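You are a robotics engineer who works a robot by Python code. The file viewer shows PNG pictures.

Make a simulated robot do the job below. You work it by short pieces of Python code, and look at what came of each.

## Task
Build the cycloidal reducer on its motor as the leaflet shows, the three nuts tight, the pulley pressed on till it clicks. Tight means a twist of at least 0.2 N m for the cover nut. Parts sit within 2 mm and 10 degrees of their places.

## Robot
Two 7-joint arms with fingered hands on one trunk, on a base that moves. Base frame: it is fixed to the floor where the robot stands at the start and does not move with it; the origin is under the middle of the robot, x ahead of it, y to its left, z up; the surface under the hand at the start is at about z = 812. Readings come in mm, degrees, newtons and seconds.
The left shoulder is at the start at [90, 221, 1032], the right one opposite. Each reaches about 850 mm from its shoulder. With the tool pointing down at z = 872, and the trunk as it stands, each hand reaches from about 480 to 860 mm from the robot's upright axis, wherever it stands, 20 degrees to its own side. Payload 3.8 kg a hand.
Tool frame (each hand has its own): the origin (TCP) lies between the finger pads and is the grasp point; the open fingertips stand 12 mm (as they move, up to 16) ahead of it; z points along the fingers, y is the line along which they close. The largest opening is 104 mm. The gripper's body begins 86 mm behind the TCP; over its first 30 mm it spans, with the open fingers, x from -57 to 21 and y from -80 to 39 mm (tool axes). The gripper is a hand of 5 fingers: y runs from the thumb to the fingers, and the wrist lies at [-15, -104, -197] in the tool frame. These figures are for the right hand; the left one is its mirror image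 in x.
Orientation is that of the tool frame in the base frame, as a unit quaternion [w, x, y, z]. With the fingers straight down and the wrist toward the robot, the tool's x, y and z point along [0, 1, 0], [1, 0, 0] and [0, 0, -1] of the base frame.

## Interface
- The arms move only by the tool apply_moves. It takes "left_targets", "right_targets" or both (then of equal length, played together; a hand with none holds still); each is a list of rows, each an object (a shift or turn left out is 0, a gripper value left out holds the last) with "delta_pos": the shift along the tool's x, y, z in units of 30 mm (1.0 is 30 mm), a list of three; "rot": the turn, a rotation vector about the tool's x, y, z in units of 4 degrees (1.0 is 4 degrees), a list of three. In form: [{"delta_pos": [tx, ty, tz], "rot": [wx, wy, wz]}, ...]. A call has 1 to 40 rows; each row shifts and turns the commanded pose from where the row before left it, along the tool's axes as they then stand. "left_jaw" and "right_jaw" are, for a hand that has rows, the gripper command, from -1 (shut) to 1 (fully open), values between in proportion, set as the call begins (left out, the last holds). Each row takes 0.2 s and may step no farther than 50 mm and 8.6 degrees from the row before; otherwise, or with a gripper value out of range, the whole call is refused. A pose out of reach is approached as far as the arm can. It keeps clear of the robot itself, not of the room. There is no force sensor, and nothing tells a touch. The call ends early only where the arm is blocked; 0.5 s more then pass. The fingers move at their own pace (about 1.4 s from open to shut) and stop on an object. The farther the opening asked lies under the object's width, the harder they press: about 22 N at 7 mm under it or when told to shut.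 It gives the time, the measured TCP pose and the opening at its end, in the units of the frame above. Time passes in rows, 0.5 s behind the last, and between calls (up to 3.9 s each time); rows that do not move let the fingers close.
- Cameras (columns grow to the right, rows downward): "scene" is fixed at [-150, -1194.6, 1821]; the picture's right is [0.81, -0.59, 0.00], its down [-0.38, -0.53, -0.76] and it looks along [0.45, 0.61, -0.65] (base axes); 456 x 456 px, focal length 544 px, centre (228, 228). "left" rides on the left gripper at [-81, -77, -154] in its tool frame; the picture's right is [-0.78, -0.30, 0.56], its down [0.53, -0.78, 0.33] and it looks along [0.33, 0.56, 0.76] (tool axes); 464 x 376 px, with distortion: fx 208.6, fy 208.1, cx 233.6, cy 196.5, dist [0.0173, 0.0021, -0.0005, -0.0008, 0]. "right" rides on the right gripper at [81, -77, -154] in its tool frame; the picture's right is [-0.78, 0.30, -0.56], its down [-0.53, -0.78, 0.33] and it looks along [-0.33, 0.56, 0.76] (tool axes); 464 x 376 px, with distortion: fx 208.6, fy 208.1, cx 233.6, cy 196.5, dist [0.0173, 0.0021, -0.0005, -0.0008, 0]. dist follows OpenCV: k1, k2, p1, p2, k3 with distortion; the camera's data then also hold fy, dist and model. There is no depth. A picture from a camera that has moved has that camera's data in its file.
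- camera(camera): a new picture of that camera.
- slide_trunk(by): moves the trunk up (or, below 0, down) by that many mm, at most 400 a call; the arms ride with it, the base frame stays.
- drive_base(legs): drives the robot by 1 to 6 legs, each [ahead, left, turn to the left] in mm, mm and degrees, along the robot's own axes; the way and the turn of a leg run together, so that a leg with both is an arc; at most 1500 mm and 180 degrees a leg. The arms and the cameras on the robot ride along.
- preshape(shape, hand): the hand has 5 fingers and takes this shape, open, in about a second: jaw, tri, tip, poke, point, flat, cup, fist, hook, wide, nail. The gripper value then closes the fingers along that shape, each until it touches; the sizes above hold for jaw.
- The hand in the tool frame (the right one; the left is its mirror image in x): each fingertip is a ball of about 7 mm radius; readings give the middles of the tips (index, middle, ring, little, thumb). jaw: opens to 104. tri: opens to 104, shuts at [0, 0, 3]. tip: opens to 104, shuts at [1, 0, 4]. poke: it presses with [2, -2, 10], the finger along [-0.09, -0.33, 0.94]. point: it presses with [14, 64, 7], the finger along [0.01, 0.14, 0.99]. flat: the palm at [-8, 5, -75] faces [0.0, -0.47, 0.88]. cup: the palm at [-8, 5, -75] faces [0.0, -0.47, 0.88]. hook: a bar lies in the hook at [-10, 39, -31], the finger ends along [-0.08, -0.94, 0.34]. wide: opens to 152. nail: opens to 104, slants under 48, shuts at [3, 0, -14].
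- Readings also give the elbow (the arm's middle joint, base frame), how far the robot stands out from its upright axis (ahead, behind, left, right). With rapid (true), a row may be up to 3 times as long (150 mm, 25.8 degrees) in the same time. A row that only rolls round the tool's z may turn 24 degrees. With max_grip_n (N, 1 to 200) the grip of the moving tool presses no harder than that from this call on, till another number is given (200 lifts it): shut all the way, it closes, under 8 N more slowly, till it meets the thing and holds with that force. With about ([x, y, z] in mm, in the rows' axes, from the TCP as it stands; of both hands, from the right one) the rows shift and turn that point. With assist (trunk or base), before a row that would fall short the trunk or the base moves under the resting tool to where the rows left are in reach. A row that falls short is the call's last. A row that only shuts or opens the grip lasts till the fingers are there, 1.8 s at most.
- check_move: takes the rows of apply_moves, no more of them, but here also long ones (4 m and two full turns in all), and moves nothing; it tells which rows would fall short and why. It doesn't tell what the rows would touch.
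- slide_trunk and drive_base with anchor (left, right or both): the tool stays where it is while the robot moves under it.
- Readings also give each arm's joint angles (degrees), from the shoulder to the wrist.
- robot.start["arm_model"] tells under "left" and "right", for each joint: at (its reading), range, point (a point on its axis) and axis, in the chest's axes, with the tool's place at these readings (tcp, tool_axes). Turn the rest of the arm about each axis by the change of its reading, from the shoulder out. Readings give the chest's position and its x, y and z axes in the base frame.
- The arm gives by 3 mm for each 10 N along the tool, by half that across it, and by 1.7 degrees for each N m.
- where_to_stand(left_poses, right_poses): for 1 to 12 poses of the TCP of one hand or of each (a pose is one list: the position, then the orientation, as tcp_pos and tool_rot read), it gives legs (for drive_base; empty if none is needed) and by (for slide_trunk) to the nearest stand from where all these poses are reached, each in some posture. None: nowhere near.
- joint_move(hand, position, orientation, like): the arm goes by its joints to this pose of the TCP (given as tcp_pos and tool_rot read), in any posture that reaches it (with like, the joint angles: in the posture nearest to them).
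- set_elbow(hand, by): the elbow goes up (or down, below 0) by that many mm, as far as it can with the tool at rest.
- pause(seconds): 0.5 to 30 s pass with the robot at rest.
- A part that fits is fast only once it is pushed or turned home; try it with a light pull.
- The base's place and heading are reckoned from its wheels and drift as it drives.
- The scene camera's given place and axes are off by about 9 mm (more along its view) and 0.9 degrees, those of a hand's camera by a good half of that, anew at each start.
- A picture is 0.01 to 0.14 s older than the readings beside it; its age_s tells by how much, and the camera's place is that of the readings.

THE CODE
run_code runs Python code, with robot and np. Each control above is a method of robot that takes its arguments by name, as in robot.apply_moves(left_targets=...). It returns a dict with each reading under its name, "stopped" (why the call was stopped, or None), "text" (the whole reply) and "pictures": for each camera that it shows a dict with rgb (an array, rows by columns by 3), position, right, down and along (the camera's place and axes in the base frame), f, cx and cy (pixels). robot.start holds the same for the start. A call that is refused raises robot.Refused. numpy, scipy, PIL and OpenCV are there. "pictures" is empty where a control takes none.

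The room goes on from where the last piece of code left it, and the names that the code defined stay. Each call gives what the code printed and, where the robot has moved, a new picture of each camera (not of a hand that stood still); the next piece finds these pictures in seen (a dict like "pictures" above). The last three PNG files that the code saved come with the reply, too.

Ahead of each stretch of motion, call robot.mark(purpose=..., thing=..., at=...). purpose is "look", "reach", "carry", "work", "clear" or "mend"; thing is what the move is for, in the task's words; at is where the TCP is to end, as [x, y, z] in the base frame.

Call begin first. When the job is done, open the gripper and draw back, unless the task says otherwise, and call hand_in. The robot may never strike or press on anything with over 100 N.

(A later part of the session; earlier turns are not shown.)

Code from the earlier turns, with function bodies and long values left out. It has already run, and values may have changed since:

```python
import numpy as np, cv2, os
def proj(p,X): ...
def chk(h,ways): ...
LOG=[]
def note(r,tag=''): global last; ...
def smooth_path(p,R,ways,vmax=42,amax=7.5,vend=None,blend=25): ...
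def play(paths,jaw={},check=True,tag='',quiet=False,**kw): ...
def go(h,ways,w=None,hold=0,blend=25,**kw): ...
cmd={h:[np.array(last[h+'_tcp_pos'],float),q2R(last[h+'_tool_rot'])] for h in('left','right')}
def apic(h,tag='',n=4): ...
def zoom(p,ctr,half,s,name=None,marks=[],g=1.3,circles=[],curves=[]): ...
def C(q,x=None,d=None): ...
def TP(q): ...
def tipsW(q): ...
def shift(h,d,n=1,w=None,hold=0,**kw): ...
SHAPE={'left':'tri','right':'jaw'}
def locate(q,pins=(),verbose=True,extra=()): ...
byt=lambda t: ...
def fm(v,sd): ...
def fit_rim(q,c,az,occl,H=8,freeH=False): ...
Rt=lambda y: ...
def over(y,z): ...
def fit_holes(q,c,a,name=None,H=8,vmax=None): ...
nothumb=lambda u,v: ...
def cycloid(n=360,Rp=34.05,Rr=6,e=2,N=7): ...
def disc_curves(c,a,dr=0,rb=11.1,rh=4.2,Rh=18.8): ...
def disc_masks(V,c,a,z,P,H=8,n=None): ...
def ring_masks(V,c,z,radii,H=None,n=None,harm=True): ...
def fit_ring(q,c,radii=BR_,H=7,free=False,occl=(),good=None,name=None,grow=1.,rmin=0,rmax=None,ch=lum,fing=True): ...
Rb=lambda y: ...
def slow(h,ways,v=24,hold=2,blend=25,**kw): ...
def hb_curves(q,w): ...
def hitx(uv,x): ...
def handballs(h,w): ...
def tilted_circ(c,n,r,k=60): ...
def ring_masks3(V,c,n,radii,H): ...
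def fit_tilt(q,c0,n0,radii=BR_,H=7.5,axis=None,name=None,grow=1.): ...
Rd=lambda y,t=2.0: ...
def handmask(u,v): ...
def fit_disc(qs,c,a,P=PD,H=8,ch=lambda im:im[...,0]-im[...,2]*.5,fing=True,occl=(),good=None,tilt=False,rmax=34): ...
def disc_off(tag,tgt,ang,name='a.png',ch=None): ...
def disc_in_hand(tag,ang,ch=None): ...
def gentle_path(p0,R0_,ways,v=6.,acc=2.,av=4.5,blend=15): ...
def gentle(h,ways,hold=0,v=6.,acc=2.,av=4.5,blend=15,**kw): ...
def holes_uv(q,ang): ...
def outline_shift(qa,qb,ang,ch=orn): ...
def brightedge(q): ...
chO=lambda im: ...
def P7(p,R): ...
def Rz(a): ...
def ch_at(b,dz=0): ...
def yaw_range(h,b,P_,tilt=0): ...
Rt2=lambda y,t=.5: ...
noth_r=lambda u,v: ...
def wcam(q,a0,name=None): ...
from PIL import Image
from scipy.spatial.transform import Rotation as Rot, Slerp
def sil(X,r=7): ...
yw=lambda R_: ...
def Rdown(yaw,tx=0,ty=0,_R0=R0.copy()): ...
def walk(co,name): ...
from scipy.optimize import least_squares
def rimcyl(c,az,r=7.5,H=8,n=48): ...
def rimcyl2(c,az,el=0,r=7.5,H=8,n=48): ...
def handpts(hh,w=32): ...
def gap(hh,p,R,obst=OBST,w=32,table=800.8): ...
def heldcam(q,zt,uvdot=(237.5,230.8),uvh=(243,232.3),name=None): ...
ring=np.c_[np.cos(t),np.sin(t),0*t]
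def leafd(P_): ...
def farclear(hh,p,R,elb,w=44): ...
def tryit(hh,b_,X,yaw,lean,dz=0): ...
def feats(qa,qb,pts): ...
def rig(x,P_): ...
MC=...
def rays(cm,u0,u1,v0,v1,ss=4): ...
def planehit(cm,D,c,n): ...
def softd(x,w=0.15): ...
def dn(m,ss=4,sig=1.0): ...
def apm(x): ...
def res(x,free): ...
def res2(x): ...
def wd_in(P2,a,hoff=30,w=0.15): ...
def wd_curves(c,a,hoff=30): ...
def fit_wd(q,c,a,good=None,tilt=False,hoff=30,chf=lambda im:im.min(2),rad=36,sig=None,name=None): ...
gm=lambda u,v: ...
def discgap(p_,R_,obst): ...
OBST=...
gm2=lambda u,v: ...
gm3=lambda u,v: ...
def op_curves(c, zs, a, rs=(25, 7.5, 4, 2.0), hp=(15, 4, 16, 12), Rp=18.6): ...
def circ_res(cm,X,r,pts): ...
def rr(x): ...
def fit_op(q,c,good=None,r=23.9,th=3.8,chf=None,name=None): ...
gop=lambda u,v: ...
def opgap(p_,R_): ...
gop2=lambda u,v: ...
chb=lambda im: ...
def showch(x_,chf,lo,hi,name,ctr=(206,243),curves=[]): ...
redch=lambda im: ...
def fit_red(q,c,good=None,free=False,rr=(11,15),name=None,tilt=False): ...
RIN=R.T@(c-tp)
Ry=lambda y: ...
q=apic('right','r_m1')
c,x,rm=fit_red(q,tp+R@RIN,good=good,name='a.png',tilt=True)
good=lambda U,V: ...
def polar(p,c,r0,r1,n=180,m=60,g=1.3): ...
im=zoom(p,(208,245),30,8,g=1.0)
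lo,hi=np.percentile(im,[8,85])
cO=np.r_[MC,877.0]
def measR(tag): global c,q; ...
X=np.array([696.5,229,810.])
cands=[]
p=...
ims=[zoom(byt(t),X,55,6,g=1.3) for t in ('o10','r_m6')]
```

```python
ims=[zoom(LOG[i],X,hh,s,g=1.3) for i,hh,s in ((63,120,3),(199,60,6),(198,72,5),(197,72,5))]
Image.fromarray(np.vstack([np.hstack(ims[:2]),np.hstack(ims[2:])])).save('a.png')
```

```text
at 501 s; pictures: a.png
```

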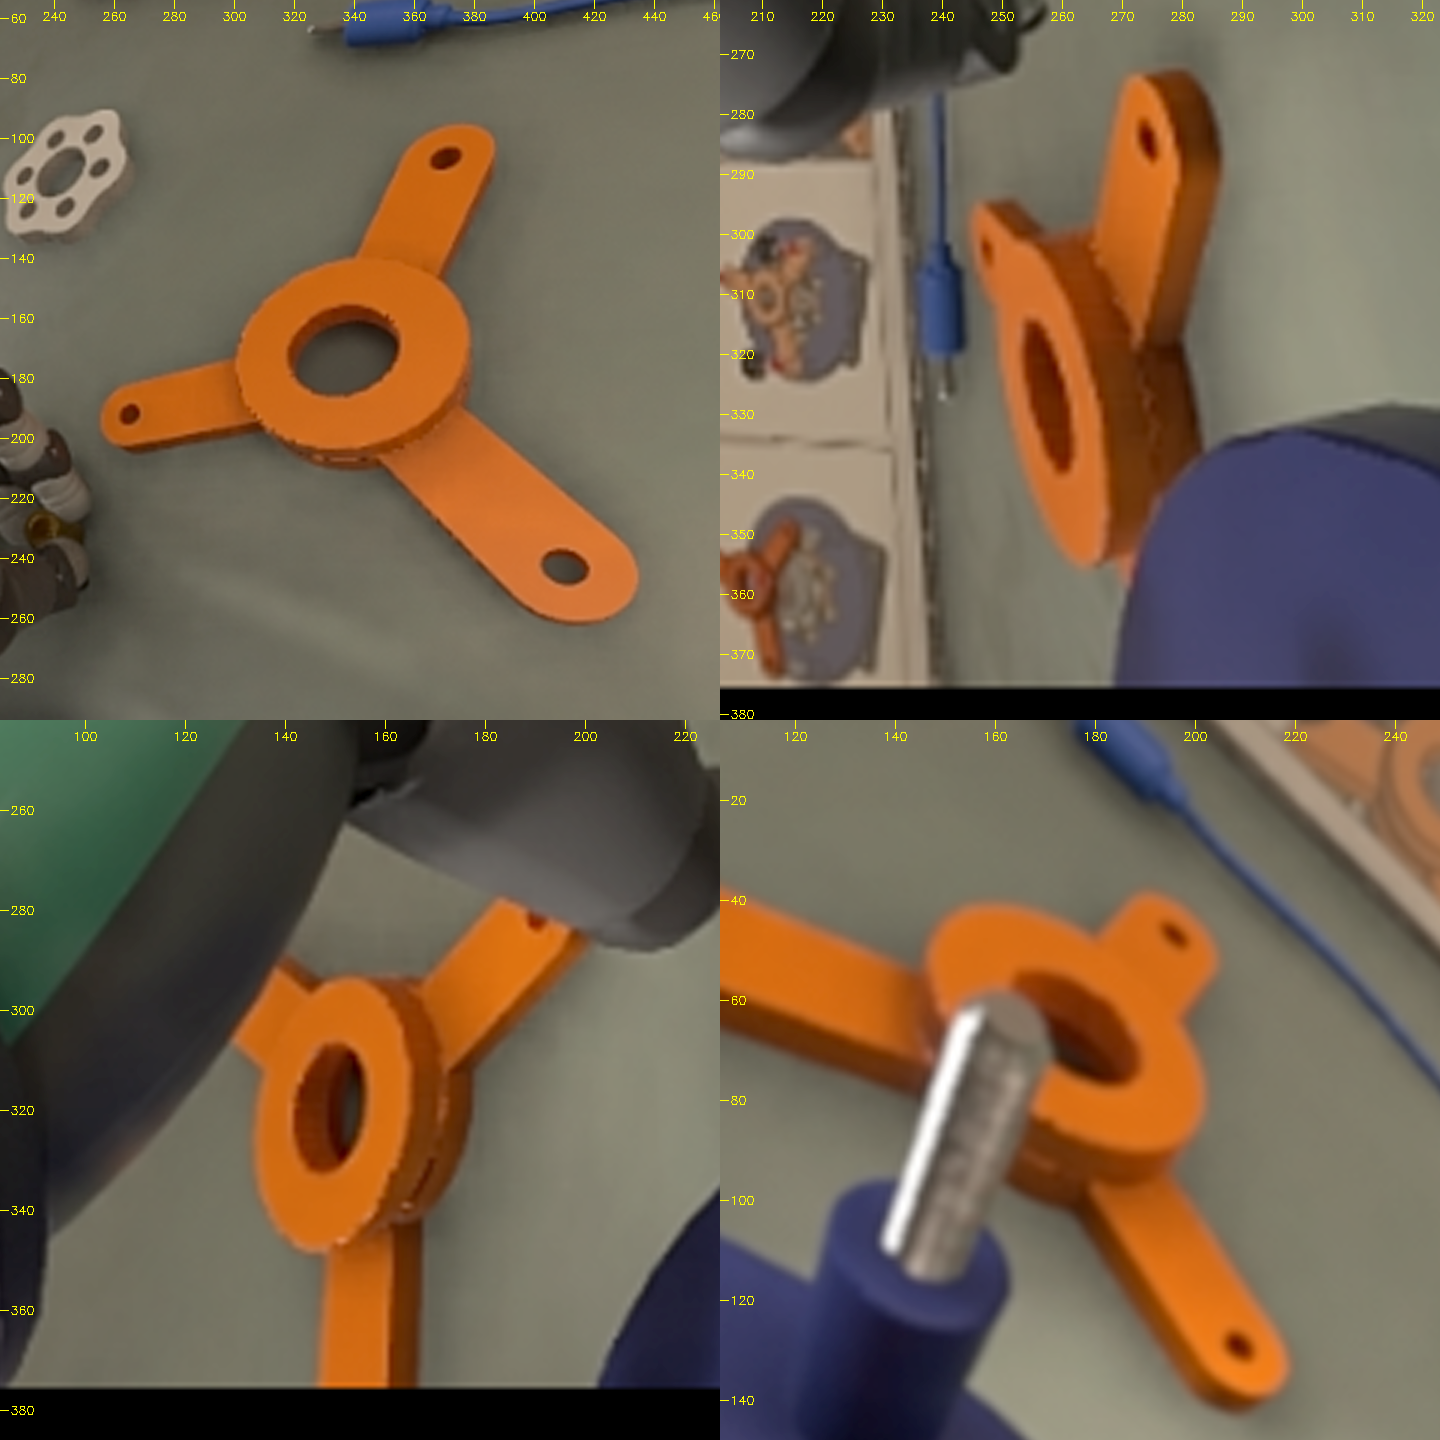

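```python
CV=dict(Rh=60.7,wa=10.,ta=8.,rh=25.,hh=18.,ri=12.,tt=8.,rs=3.3)
def cov_curves(c,a,P=None,Rm_=np.eye(3)):
    P=P or CV; cur=[]; Z=lambda z:np.array([0,0,z])
    cur+=[P['rh']*ring+Z(P['hh']),P['ri']*ring+Z(P['hh']),P['ri']*ring+Z(P['hh']-P['tt']),P['rh']*ring]
    for k in range(3):
        A_=np.radians(a+120*k); e=np.array([np.cos(A_),np.sin(A_),0]); f=np.array([-e[1],e[0],0]); t=np.linspace(-np.pi/2,np.pi/2,20)[:,None]
        o=np.vstack([23*e-P['wa']*f,P['Rh']*e+P['wa']*(np.cos(t)*e+np.sin(t)*f),23*e+P['wa']*f])
        cur+=[o+Z(P['ta']),o,P['Rh']*e+P['rs']*ring+Z(P['ta'])]
    return [c+cu@Rm_.T for cu in cur]
def cov_mask(cm,D,c,a,P,Rm_=np.eye(3),w=0.3):
    n=Rm_[:,2]; ms=[]
    def arms(Q):
        out=1e9
        for k in range(3):
            A_=np.radians(a+120*k); u=Q[...,0]*np.cos(A_)+Q[...,1]*np.sin(A_); v=-Q[...,0]*np.sin(A_)+Q[...,1]*np.cos(A_)
            d=np.hypot(u-np.clip(u,28,P['Rh']),v)-P['wa']; d=np.maximum(d,P['rs']-np.hypot(u-P['Rh'],v)); out=np.minimum(out,d)
        return out
    d=np.min([arms(planehit(cm,D,c+z*n,n)@Rm_) for z in np.linspace(0,P['ta'],4)],0)
    for z in np.r_[np.linspace(0,P['hh']-P['tt'],4)[:-1],np.linspace(P['hh']-P['tt'],P['hh'],4)]:
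        r_=np.linalg.norm(planehit(cm,D,c+z*n,n),axis=-1); ri=P['ri'] if z>=P['hh']-P['tt']-1e-6 else 18.
        d=np.minimum(d,np.maximum(r_-P['rh'],ri-r_))
    return softd(d,w)
def orng(p): im=p['rgb'].astype(float); return (im[...,0]-im[...,1])/(im[...,0]+im[...,1]+20)
def cov_prep(p,c,good=None,ss=2):
    cm=C(p); U=np.array(proj(cm,np.r_[c+76*ring,c+76*ring+[0,0,12]])); u0,v0=np.maximum(U.min(0).astype(int),0); u1,v1=np.minimum(U.max(0).astype(int)+1,[464,376])
    UU,VV=np.meshgrid(np.arange(u0,u1),np.arange(v0,v1)); ok=np.ones(UU.shape,bool) if good is None else good(UU,VV)
    im=p['rgb'][v0:v1,u0:u1].astype(float); y=np.clip(orng(p)[v0:v1,u0:u1],0,0.27)/0.27
    return cm,rays(cm,u0,u1,v0,v1,ss),y,ok,(1.0 if p['hand']=='right' else .55),ss
c0=np.array([696.5,229,800.6])
S_=[cov_prep(LOG[63],c0),cov_prep(LOG[199],c0,lambda U,V:(V<331)|(U<270)&(V<356)),cov_prep(LOG[245],c0),cov_prep(byt('r_m6'),c0,lambda U,V:(U<240)|(V<155))]
keys=['Rh','wa','ta','rh','hh','ri','tt']
def res(x):
    P=dict(CV,**dict(zip(keys,x[:7]))); out=[]
    for i,(cm,D,y,ok,sg,ss) in enumerate(S_):
        m=dn(cov_mask(cm,D,c0+[x[7+3*i],x[8+3*i],0],x[9+3*i],P),ss,sg); out.append((m-y)[ok])
    return np.concatenate(out)
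o=least_squares(res,[CV[k] for k in keys]+[0,0,3]*4,diff_step=None,max_nfev=25,loss='soft_l1',f_scale=0.3)
print(dict(zip(keys,o.x[:7].round(2)))); print(o.x[7:].reshape(-1,3).round(2))
P1=dict(CV,**dict(zip(keys,o.x[:7])))
ims=[zoom(p,X,hh,s,g=1.3,curves=cov_curves(c0+[o.x[7+3*i],o.x[8+3*i],0],o.x[9+3*i],P1)) for i,(p,hh,s) in enumerate(((LOG[63],120,3),(LOG[199],60,6),(LOG[245],72,5),(byt('r_m6'),45,8)))]
Image.fromarray(np.vstack([np.hstack(ims[:2]),np.hstack(ims[2:])])).save('a.png')
```

```text
{'Rh': np.float64(59.71), 'wa': np.float64(10.51), 'ta': np.float64(9.13), 'rh': np.float64(25.49), 'hh': np.float64(18.46), 'ri': np.float64(10.79), 'tt': np.float64(11.72)}
[[-1.59  2.96  2.15]
 [-1.86  3.12  1.68]
 [-1.32  1.67  1.98]
 [-1.13  1.57  2.13]]
at 501 s; pictures: a.png
```

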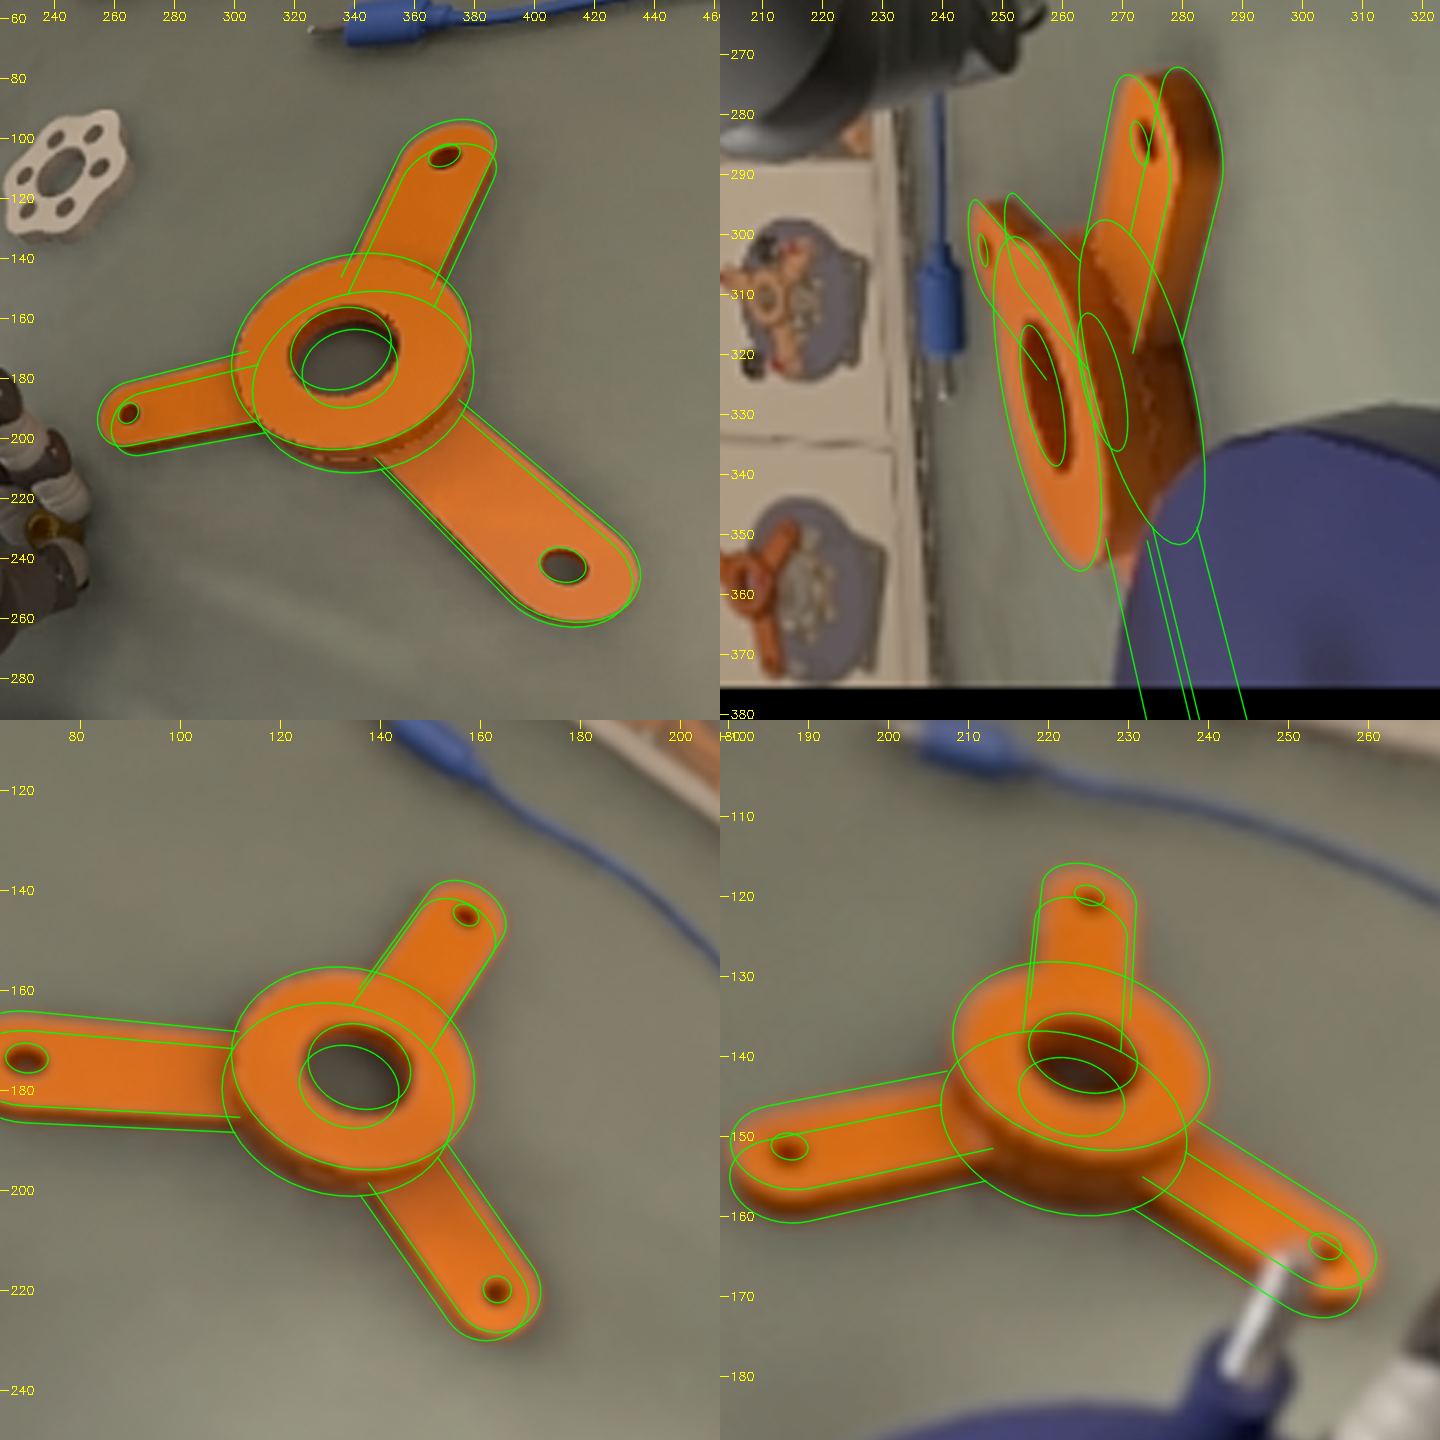

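```python
CV=dict(Rh=60.3,wa=10.,ta=8.,rh=25.,hh=17.6,ri=11.5,tt=8.5,rs=3.4); CVc=np.array([695.3,230.6,800.6]); CVa=2.0
robot.mark(purpose='clear',thing='red bearing',at=[520,215,915])
r=play({'right':[tuple(cmd['right'])]},jaw={'right':40},check=False)
p,Rc=cmd['right']
gentle('right',[(p+[0,0,42],Rc)],v=14,acc=5)
q=apic('right','r_rel'); locate(q)
c,x,rm=fit_red(q,np.r_[MC,887.0],good=lambda U,V:V>-1,tilt=True); print(c,x,rm)
zoom(q,c,36,12,'a.png',g=1.4,curves=op_curves(cO,859.2,0,rs=(24.3,8.4,4,2),hp=(14,3.8,20,10))[1:6]+[np.r_[MC,887]+r_*ring for r_ in (11,15)]);
zoom(q,c,36,12,'b.png',g=1.4);
```

```text
right tcp [516.3 215.3 870.2] err [ 1.4  3.2 -2.9] roterr [ 0.03 -0.   -0.18] w 41.8 elbow [610.3, -91.2, 1079.7] q [ 125   53 -105  129 -118  107  -26]
rows 5
right tcp [516.1 213.6 910.5] err [ 1.2  1.5 -4.6] roterr [ 0.01 -0.02 -0.1 ] w 40.7 elbow [604.8, -97.5, 1116.2] q [ 135   52 -108  128 -111  106  -28]
locate [ 1.18 -0.16  0.74  0.01 -0.03  0.  ] rim pts 104 med 0.15 pins []
[517.06700435 211.18153089 887.        ] [-0.   -0.   -6.61 -0.91] 9.27046095649692
at 504 s; pictures: scene, right, a.png, b.png
```

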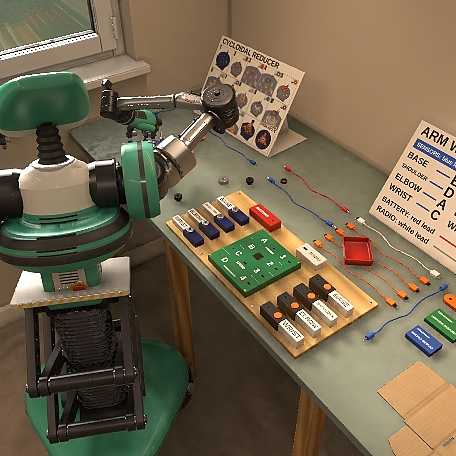

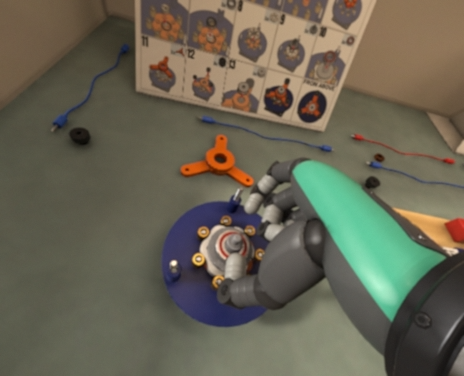

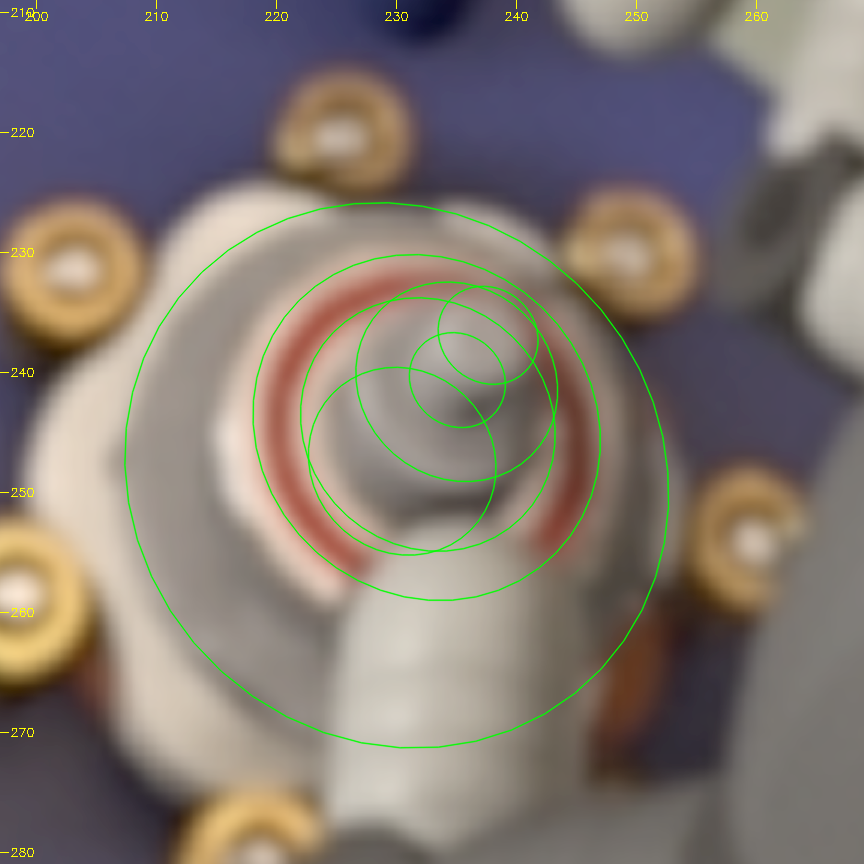

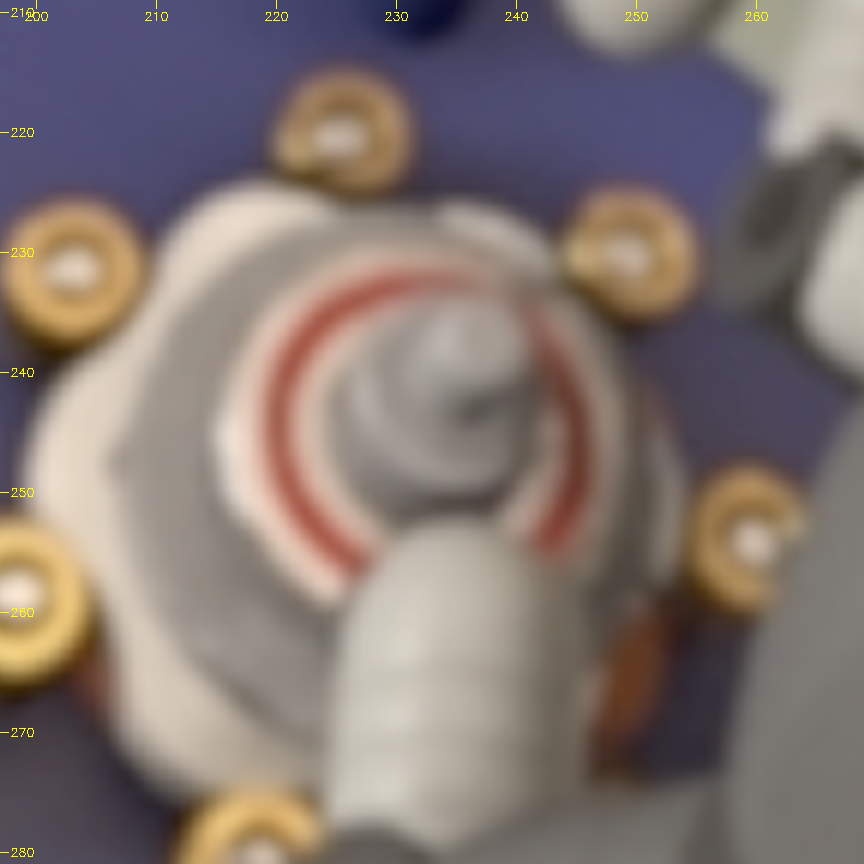

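```python
robot.mark(purpose='reach',thing='cover',at=[695,231,816])
Rcv=Rdown(-28)
ways=[(np.array([590,218,922.]),Rot.from_matrix(cmd['right'][1]).__mul__(Rot.from_rotvec(0.4*Rot.from_matrix(cmd['right'][1].T@Rcv).as_rotvec())).as_matrix()),(np.array([692,229,868.]),Rcv)]
print(chk('right',ways+[(np.array([694,229,816.]),Rcv),(np.array([694,229,925.]),Rcv),(np.r_[MC,925.],Rdown(-30.3)),(np.r_[MC,890.],Rdown(-30.3))]))
path=smooth_path(*cmd['right'],ways)
print([round(gap('right',p_,R_,w=41)) for p_,R_ in path])
```

```text
every row is in reach
right fingertips at the last pose, as now bent (base frame): [[545.0, 202.0, 899.0], [512.0, 209.0, 932.0], [501.0, 197.0, 941.0], [495.0, 187.0, 947.0], [497.0, 230.0, 900.0]]
[27, 30, 22, 26, 45, 48]
at 504 s; pictures: scene
```

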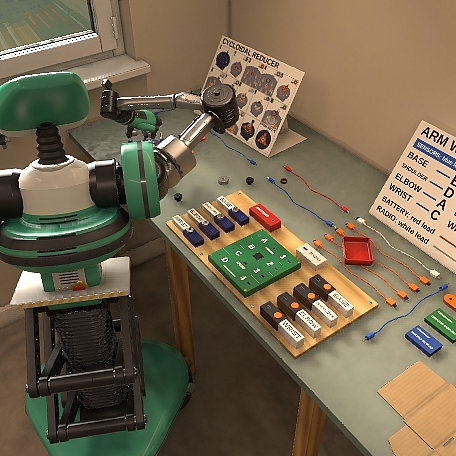

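```python
r=play({'right':path})
r=robot.preshape(shape='tip',hand='right'); note(r); SHAPE['right']='tip'
q=apic('right','c_1'); print(q['tips'],q['w'])
def fit_cov(q,c,a,good=None,tilt=False,name=None,Rm0=np.eye(3),freez=False):
    cm,D,y,ok,sg,ss=cov_prep(q,c,good); y=np.clip(y*0.27/0.36,0,1) if False else y
    def res(x):
        Rm_=Rot.from_rotvec(np.radians([x[3],x[4],0])*tilt).as_matrix()@Rm0
        P=dict(CV,wa=CV['wa']+x[5],rh=CV['rh']+x[5],ri=CV['ri']-x[5],rs=CV['rs']-x[5])
        return np.r_[(dn(cov_mask(cm,D,c+[x[0],x[1],x[6]*freez],x[2],P,Rm_),ss,sg)-y)[ok],0.01*x[3:]]
    o=least_squares(res,[0,0,a,0,0,0.4,0],max_nfev=25,loss='soft_l1',f_scale=0.3); x=o.x
    c2=c+[x[0],x[1],x[6]*freez]; Rm_=Rot.from_rotvec(np.radians([x[3],x[4],0])*tilt).as_matrix()@Rm0
    if name: zoom(q,c2+[0,0,8],90,5,name,g=1.3,curves=cov_curves(c2,x[2],CV,Rm_))
    return c2,x[2],x[3:].round(2),Rm_
Image.fromarray(q['rgb']).resize((928,752),Image.BICUBIC).save('b.png')
zoom(q,CVc+[0,0,8],90,5,'a.png',curves=cov_curves(CVc,CVa));
```

```text
right tcp [696.3 232.8 861.8] err [ 4.3  3.8 -6.2] roterr [-0.28  0.24 -0.41] w 40.7 elbow [598.6, -56.3, 1093.5] q [ 127   46 -115   81 -105  103  -58]
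[[  0.2  56.9   2.9]
 [ -9.   -4.  -47. ]
 [-24.7  -8.7 -55.4]
 [-36.3  -8.1 -62.4]
 [  2.1 -59.    1.7]] 97.7
at 508 s; pictures: scene, right, b.png, a.png
```

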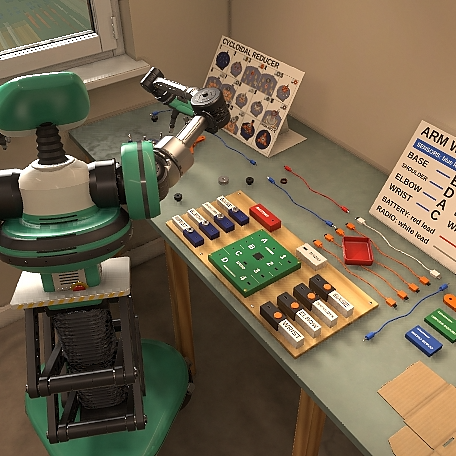

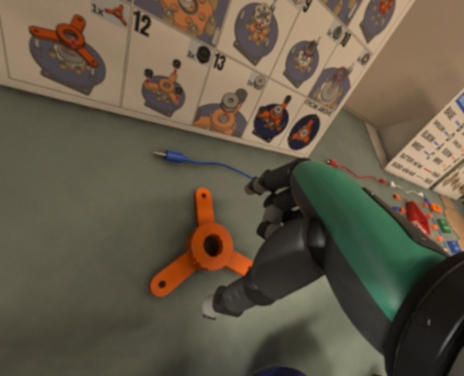

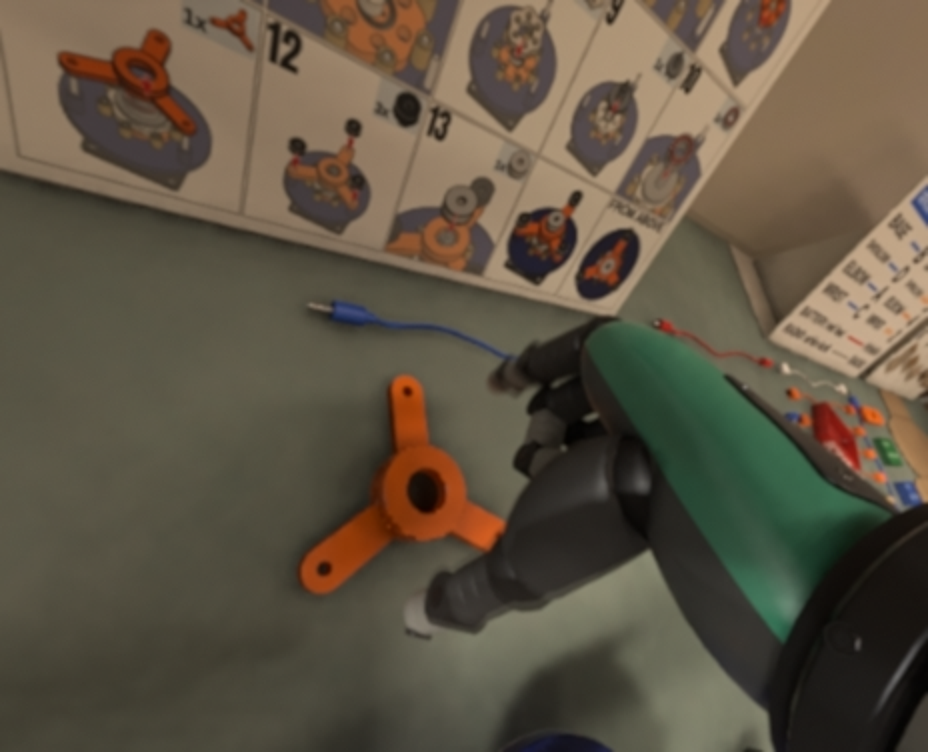

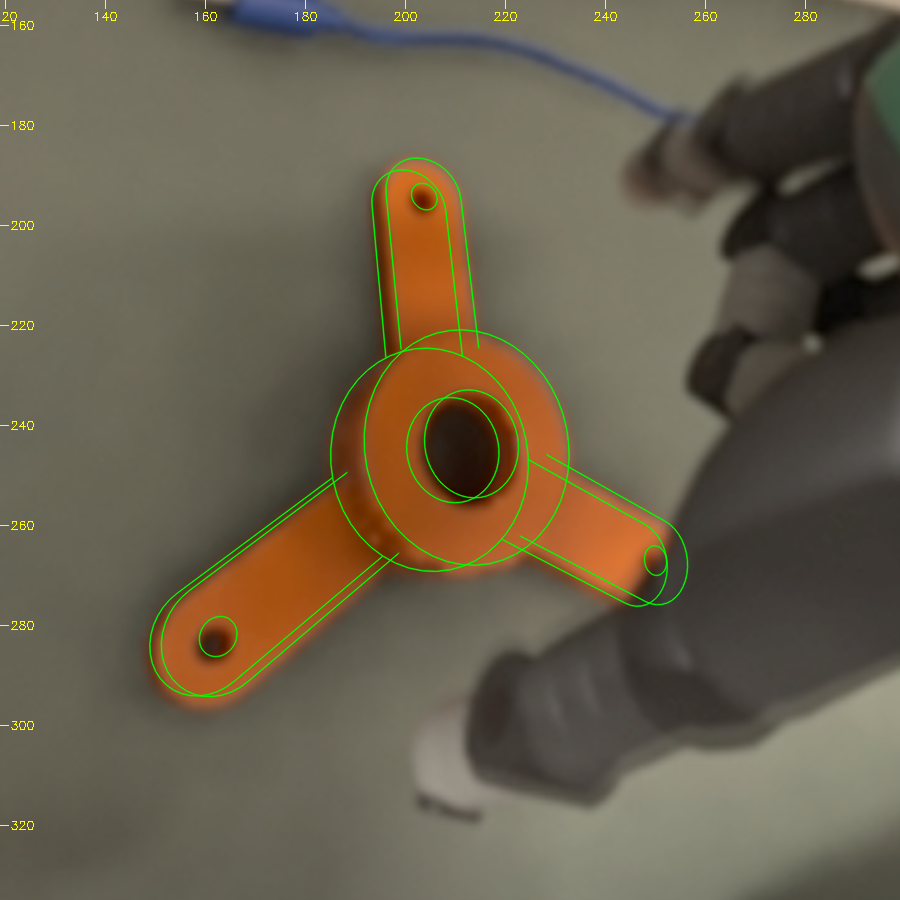

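```python
c,a,x,_=fit_cov(q,CVc,CVa,good=lambda U,V:U<240); print(c,a,x)
tp,R=TP(q); mid=tp+R@np.array([1.0,-0.5,3.0]); d=np.r_[c[:2],819]-mid; print(d)
p,Rc=cmd['right']; Rc=Rdown(a-30+0.4)
go('right',[(p+d,Rc,14)],w=64,max_grip_n=6)
q=apic('right','c_2'); print(q['tips'][[0,4]],q['w'])
c,a,x,_=fit_cov(q,c,a,good=lambda U,V:(U<222)|((V>215)&(V<255)&(U<250)),name='a.png'); T=tipsW(q); print(c,a,x,T,(T[0]+T[1])/2-c,yw(TP(q)[1]))
```

```text
[694.18335746 230.63345217 800.6       ] 1.9585964943729433 [0.   0.   1.52 0.  ]
[ -0.69843703  -3.2808717  -40.89362758]
right tcp [692.8 228.2 822.1] err [ 1.5  2.5 -5. ] roterr [-0.14 -0.22 -0.25] w 62.6 elbow [605.9, -61.5, 1080.2] q [ 123   47 -116   84 -107  100  -55]
[[  0.8  38.4   4.2]
 [  1.  -39.3   4.3]] 62.6
[694.10003811 230.49890538 800.6       ] 1.9776899063078694 [0.   0.   1.45 0.  ] [array([727.61105608, 211.24116908, 817.93015198]), array([659.01028757, 247.72590977, 817.55832299])] [-0.78936629 -1.01536595 17.14423748] -27.9
at 511 s; pictures: scene, right, a.png
```

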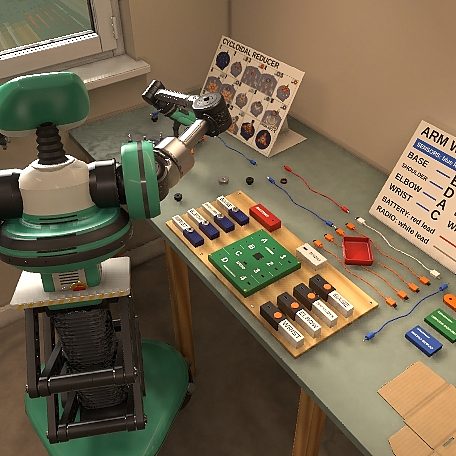

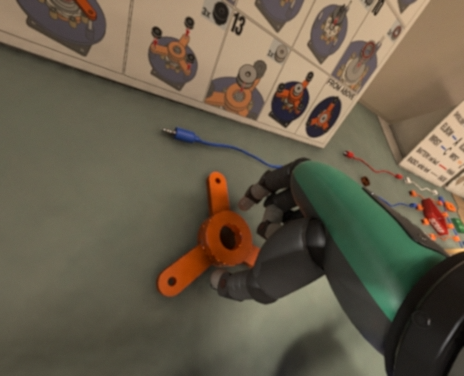

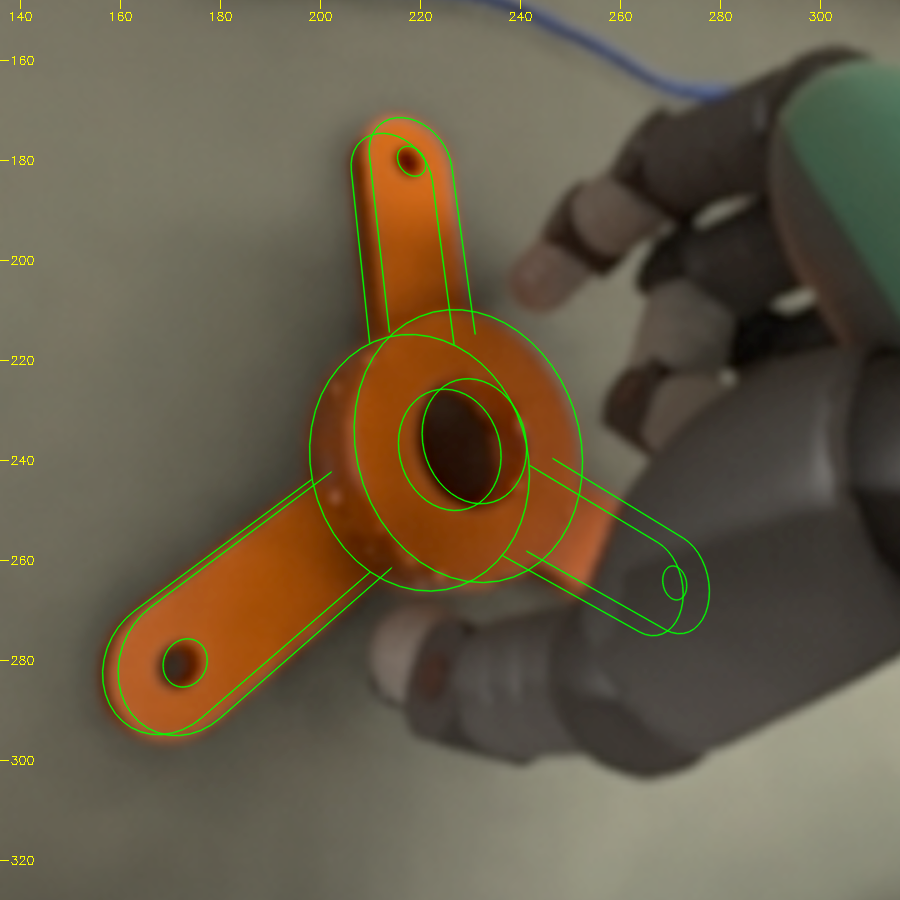

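```python
shift('right',[0.5,0.6,-4.5],n=2)
r=play({'right':[tuple(cmd['right'])]},jaw={'right':36},check=False,max_grip_n=6)
q=apic('right','c_3'); print(q['tips'][[0,4]],q['w'])
gcv=lambda U,V:((U<222)&~((V>258)&(U>204)))|((V>215)&(V<255)&(U<250))
c,a,x,_=fit_cov(q,c,a,good=gcv,name='a.png'); T=tipsW(q); print(c,a,x,T,(T[0]+T[1])/2-c,yw(TP(q)[1]))
```

```text
right tcp [694.1 228.2 818.2] err [ 2.3  1.9 -4.4] roterr [ 0.02 -0.26 -0.25] w 63.8 elbow [600.6, -58.8, 1079.2] q [ 123   46 -116   84 -108   99  -55]
right tcp [694.  228.2 817.8] err [ 2.2  1.9 -4.8] roterr [-0.14 -0.22 -0.25] w 43.4 elbow [600.6, -58.8, 1079.2] q [ 123   46 -116   84 -108   99  -55]
[[  0.2  27.1   4.6]
 [ -0.2 -31.9   2.3]] 43.4
[693.71030262 230.43529502 800.6       ] 2.079976922490769 [0.   0.   1.58 0.  ] [array([717.67573721, 216.08167474, 812.76420824]), array([665.29187008, 243.24821373, 814.85217942])] [-2.22649897 -0.77035078 13.20819383] -27.8
at 513 s; pictures: scene, right, a.png
```

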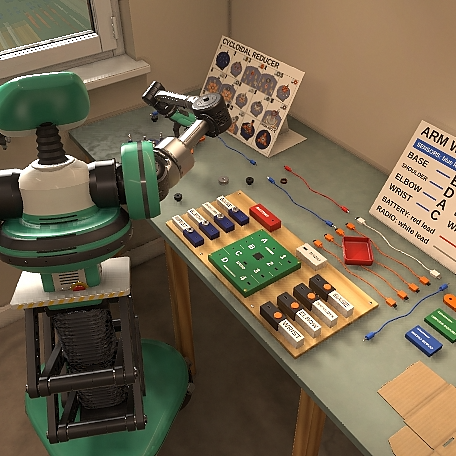

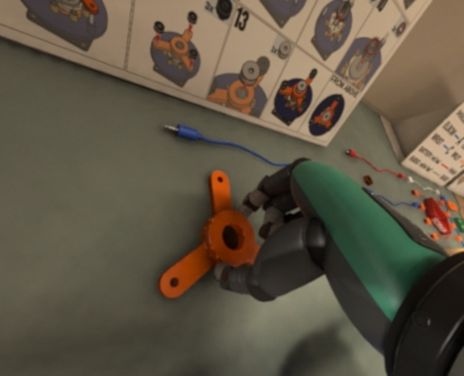

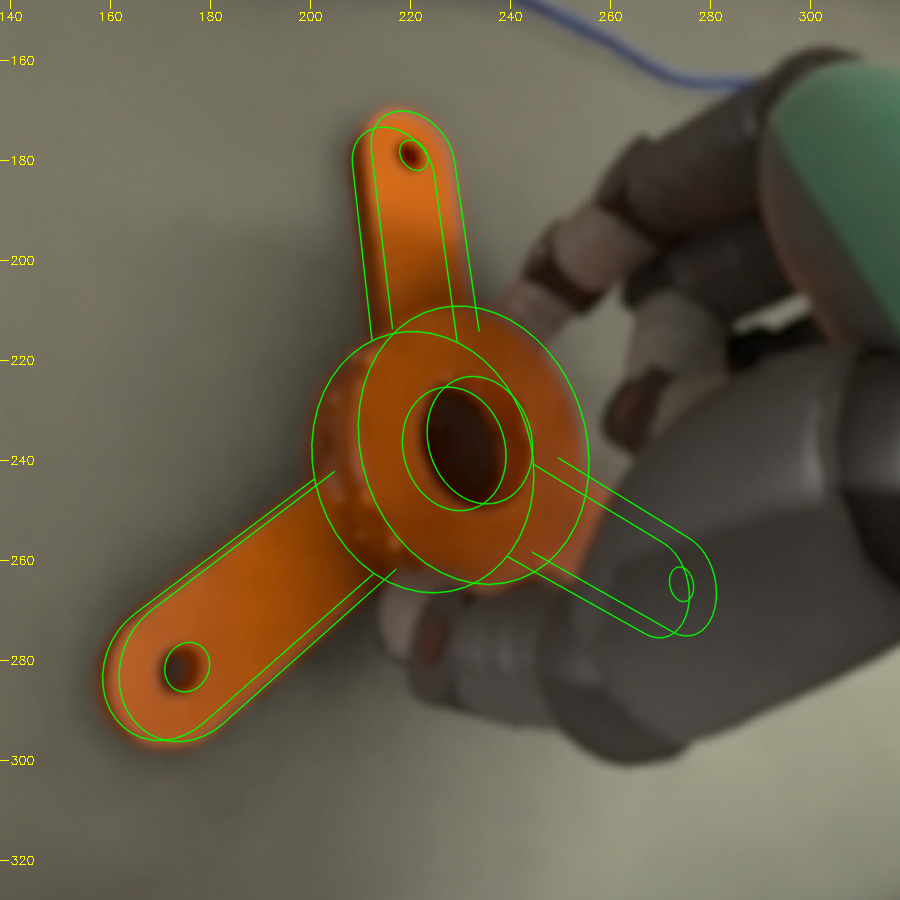

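```python
robot.mark(purpose='carry',thing='cover',at=[518,211,897])
tp,R=TP(q); CIN=R.T@(c-tp); CRIN=R.T@Rot.from_rotvec([0,0,np.radians(a)]).as_matrix(); print(CIN)
qc3=q
p,Rc=cmd['right']
gentle('right',[(p+[0,0,24],Rc)],v=8,acc=2.5)
q=apic('right','c_4'); print(q['tips'][[0,4]],q['w']); tp,R=TP(q)
c,a,x,Rm_=fit_cov(q,tp+R@CIN,a,good=gcv,name='a.png',tilt=True,freez=True); print(c-(tp+R@CIN),a,x)
Image.fromarray(np.hstack([zoom(qc3,(215,235),75,4),zoom(q,(215,235),75,4)])).save('b.png')
```

```text
[ 1.73208848 -0.83725306 16.66229782]
rows 6
right tcp [695.5 229.  841.2] err [ 3.7  2.7 -5.4] roterr [-0.14 -0.22 -0.25] w 43.1 elbow [598.7, -64.2, 1089.5] q [ 125   47 -115   83 -107  102  -57]
[[  0.2  27.1   4.6]
 [ -0.2 -31.9   2.3]] 43.1
[ 0.24444331  0.78265975 -1.09803647] 2.210210602104953 [-0.03 -0.7   1.16 -1.1 ]
at 515 s; pictures: scene, right, a.png, b.png
```

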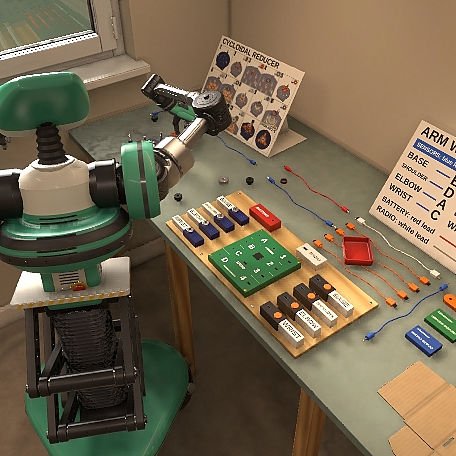

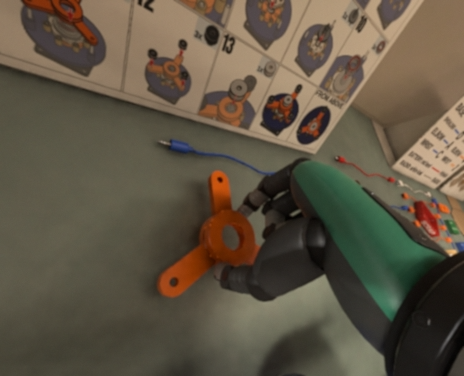

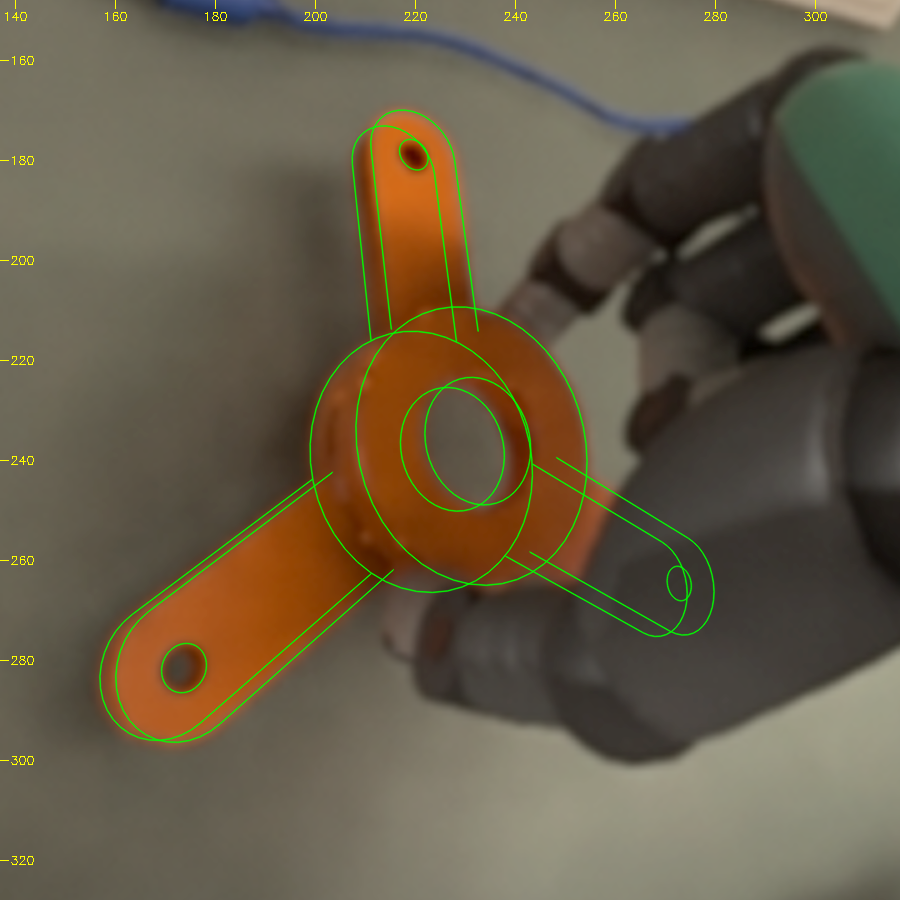

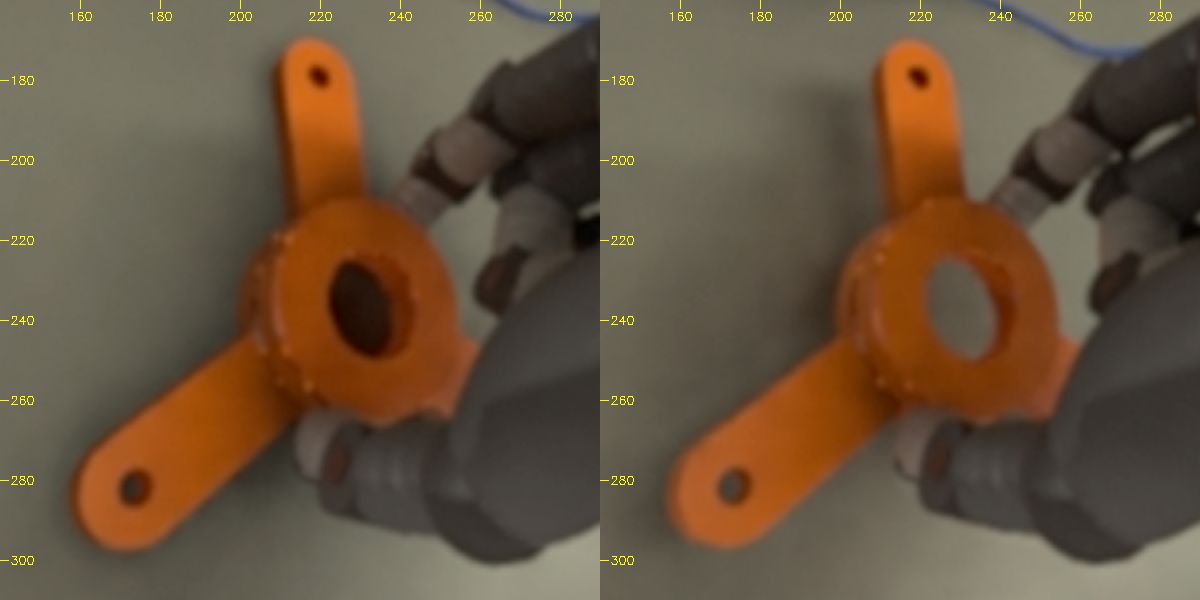

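```python
tp,R=TP(q); CIN=R.T@(c-tp); CRIN=R.T@Rm_@Rot.from_rotvec([0,0,np.radians(a)]).as_matrix(); print(CIN)
p,Rc=cmd['right']; Rn=Rot.from_rotvec([0,0,np.radians(-0.3-a)]).as_matrix()@Rc
Ph=np.r_[MC,911.5]-Rn@CIN-np.array([1.8,2.2,-4.3])
gentle('right',[(np.array([668,226,Ph[2]+3]),Rn),(np.r_[Ph[:2]+[25,2],Ph[2]+3],Rn),(Ph,Rn)],v=20,acc=4,blend=25)
q=apic('right','c_5'); print(q['tips'][[0,4]],q['w']); locate(q); tp,R=TP(q)
c,a,x,Rm_=fit_cov(q,tp+R@CIN,-0.3,good=gcv,tilt=True,freez=True); print(c,c-(tp+R@CIN),a,x)
STUD=[np.r_[OBST[5+k][0],900.8] for k in range(3)]
zoom(q,(215,235),80,6,'a.png',curves=cov_curves(c,a,CV,Rm_)+[s+3*ring for s in STUD]+[s+7*ring-[0,0,21.5] for s in STUD]);
```

```text
[ 2.5385343  -0.99069485 17.75960984]
rows 17
right tcp [517.  209.6 930.1] err [ 1.7  3.1 -3.5] roterr [-0.4  -0.23 -0.36] w 43.1 elbow [555.0, -42.9, 1174.9] q [ 146   35 -121  102  -79  111  -32]
[[  0.2  27.1   4.6]
 [ -0.2 -31.9   2.3]] 43.1
locate [ 0.51 -0.74  0.45  0.04 -0.02 -0.  ] rim pts 90 med 0.23 pins []
[516.82630175 211.48489004 911.21751251] [-0.31053602 -0.68146284 -1.09854222] -1.0394657940763508 [-0.31  0.99  2.21 -1.1 ]
at 519 s; pictures: scene, right, a.png
```

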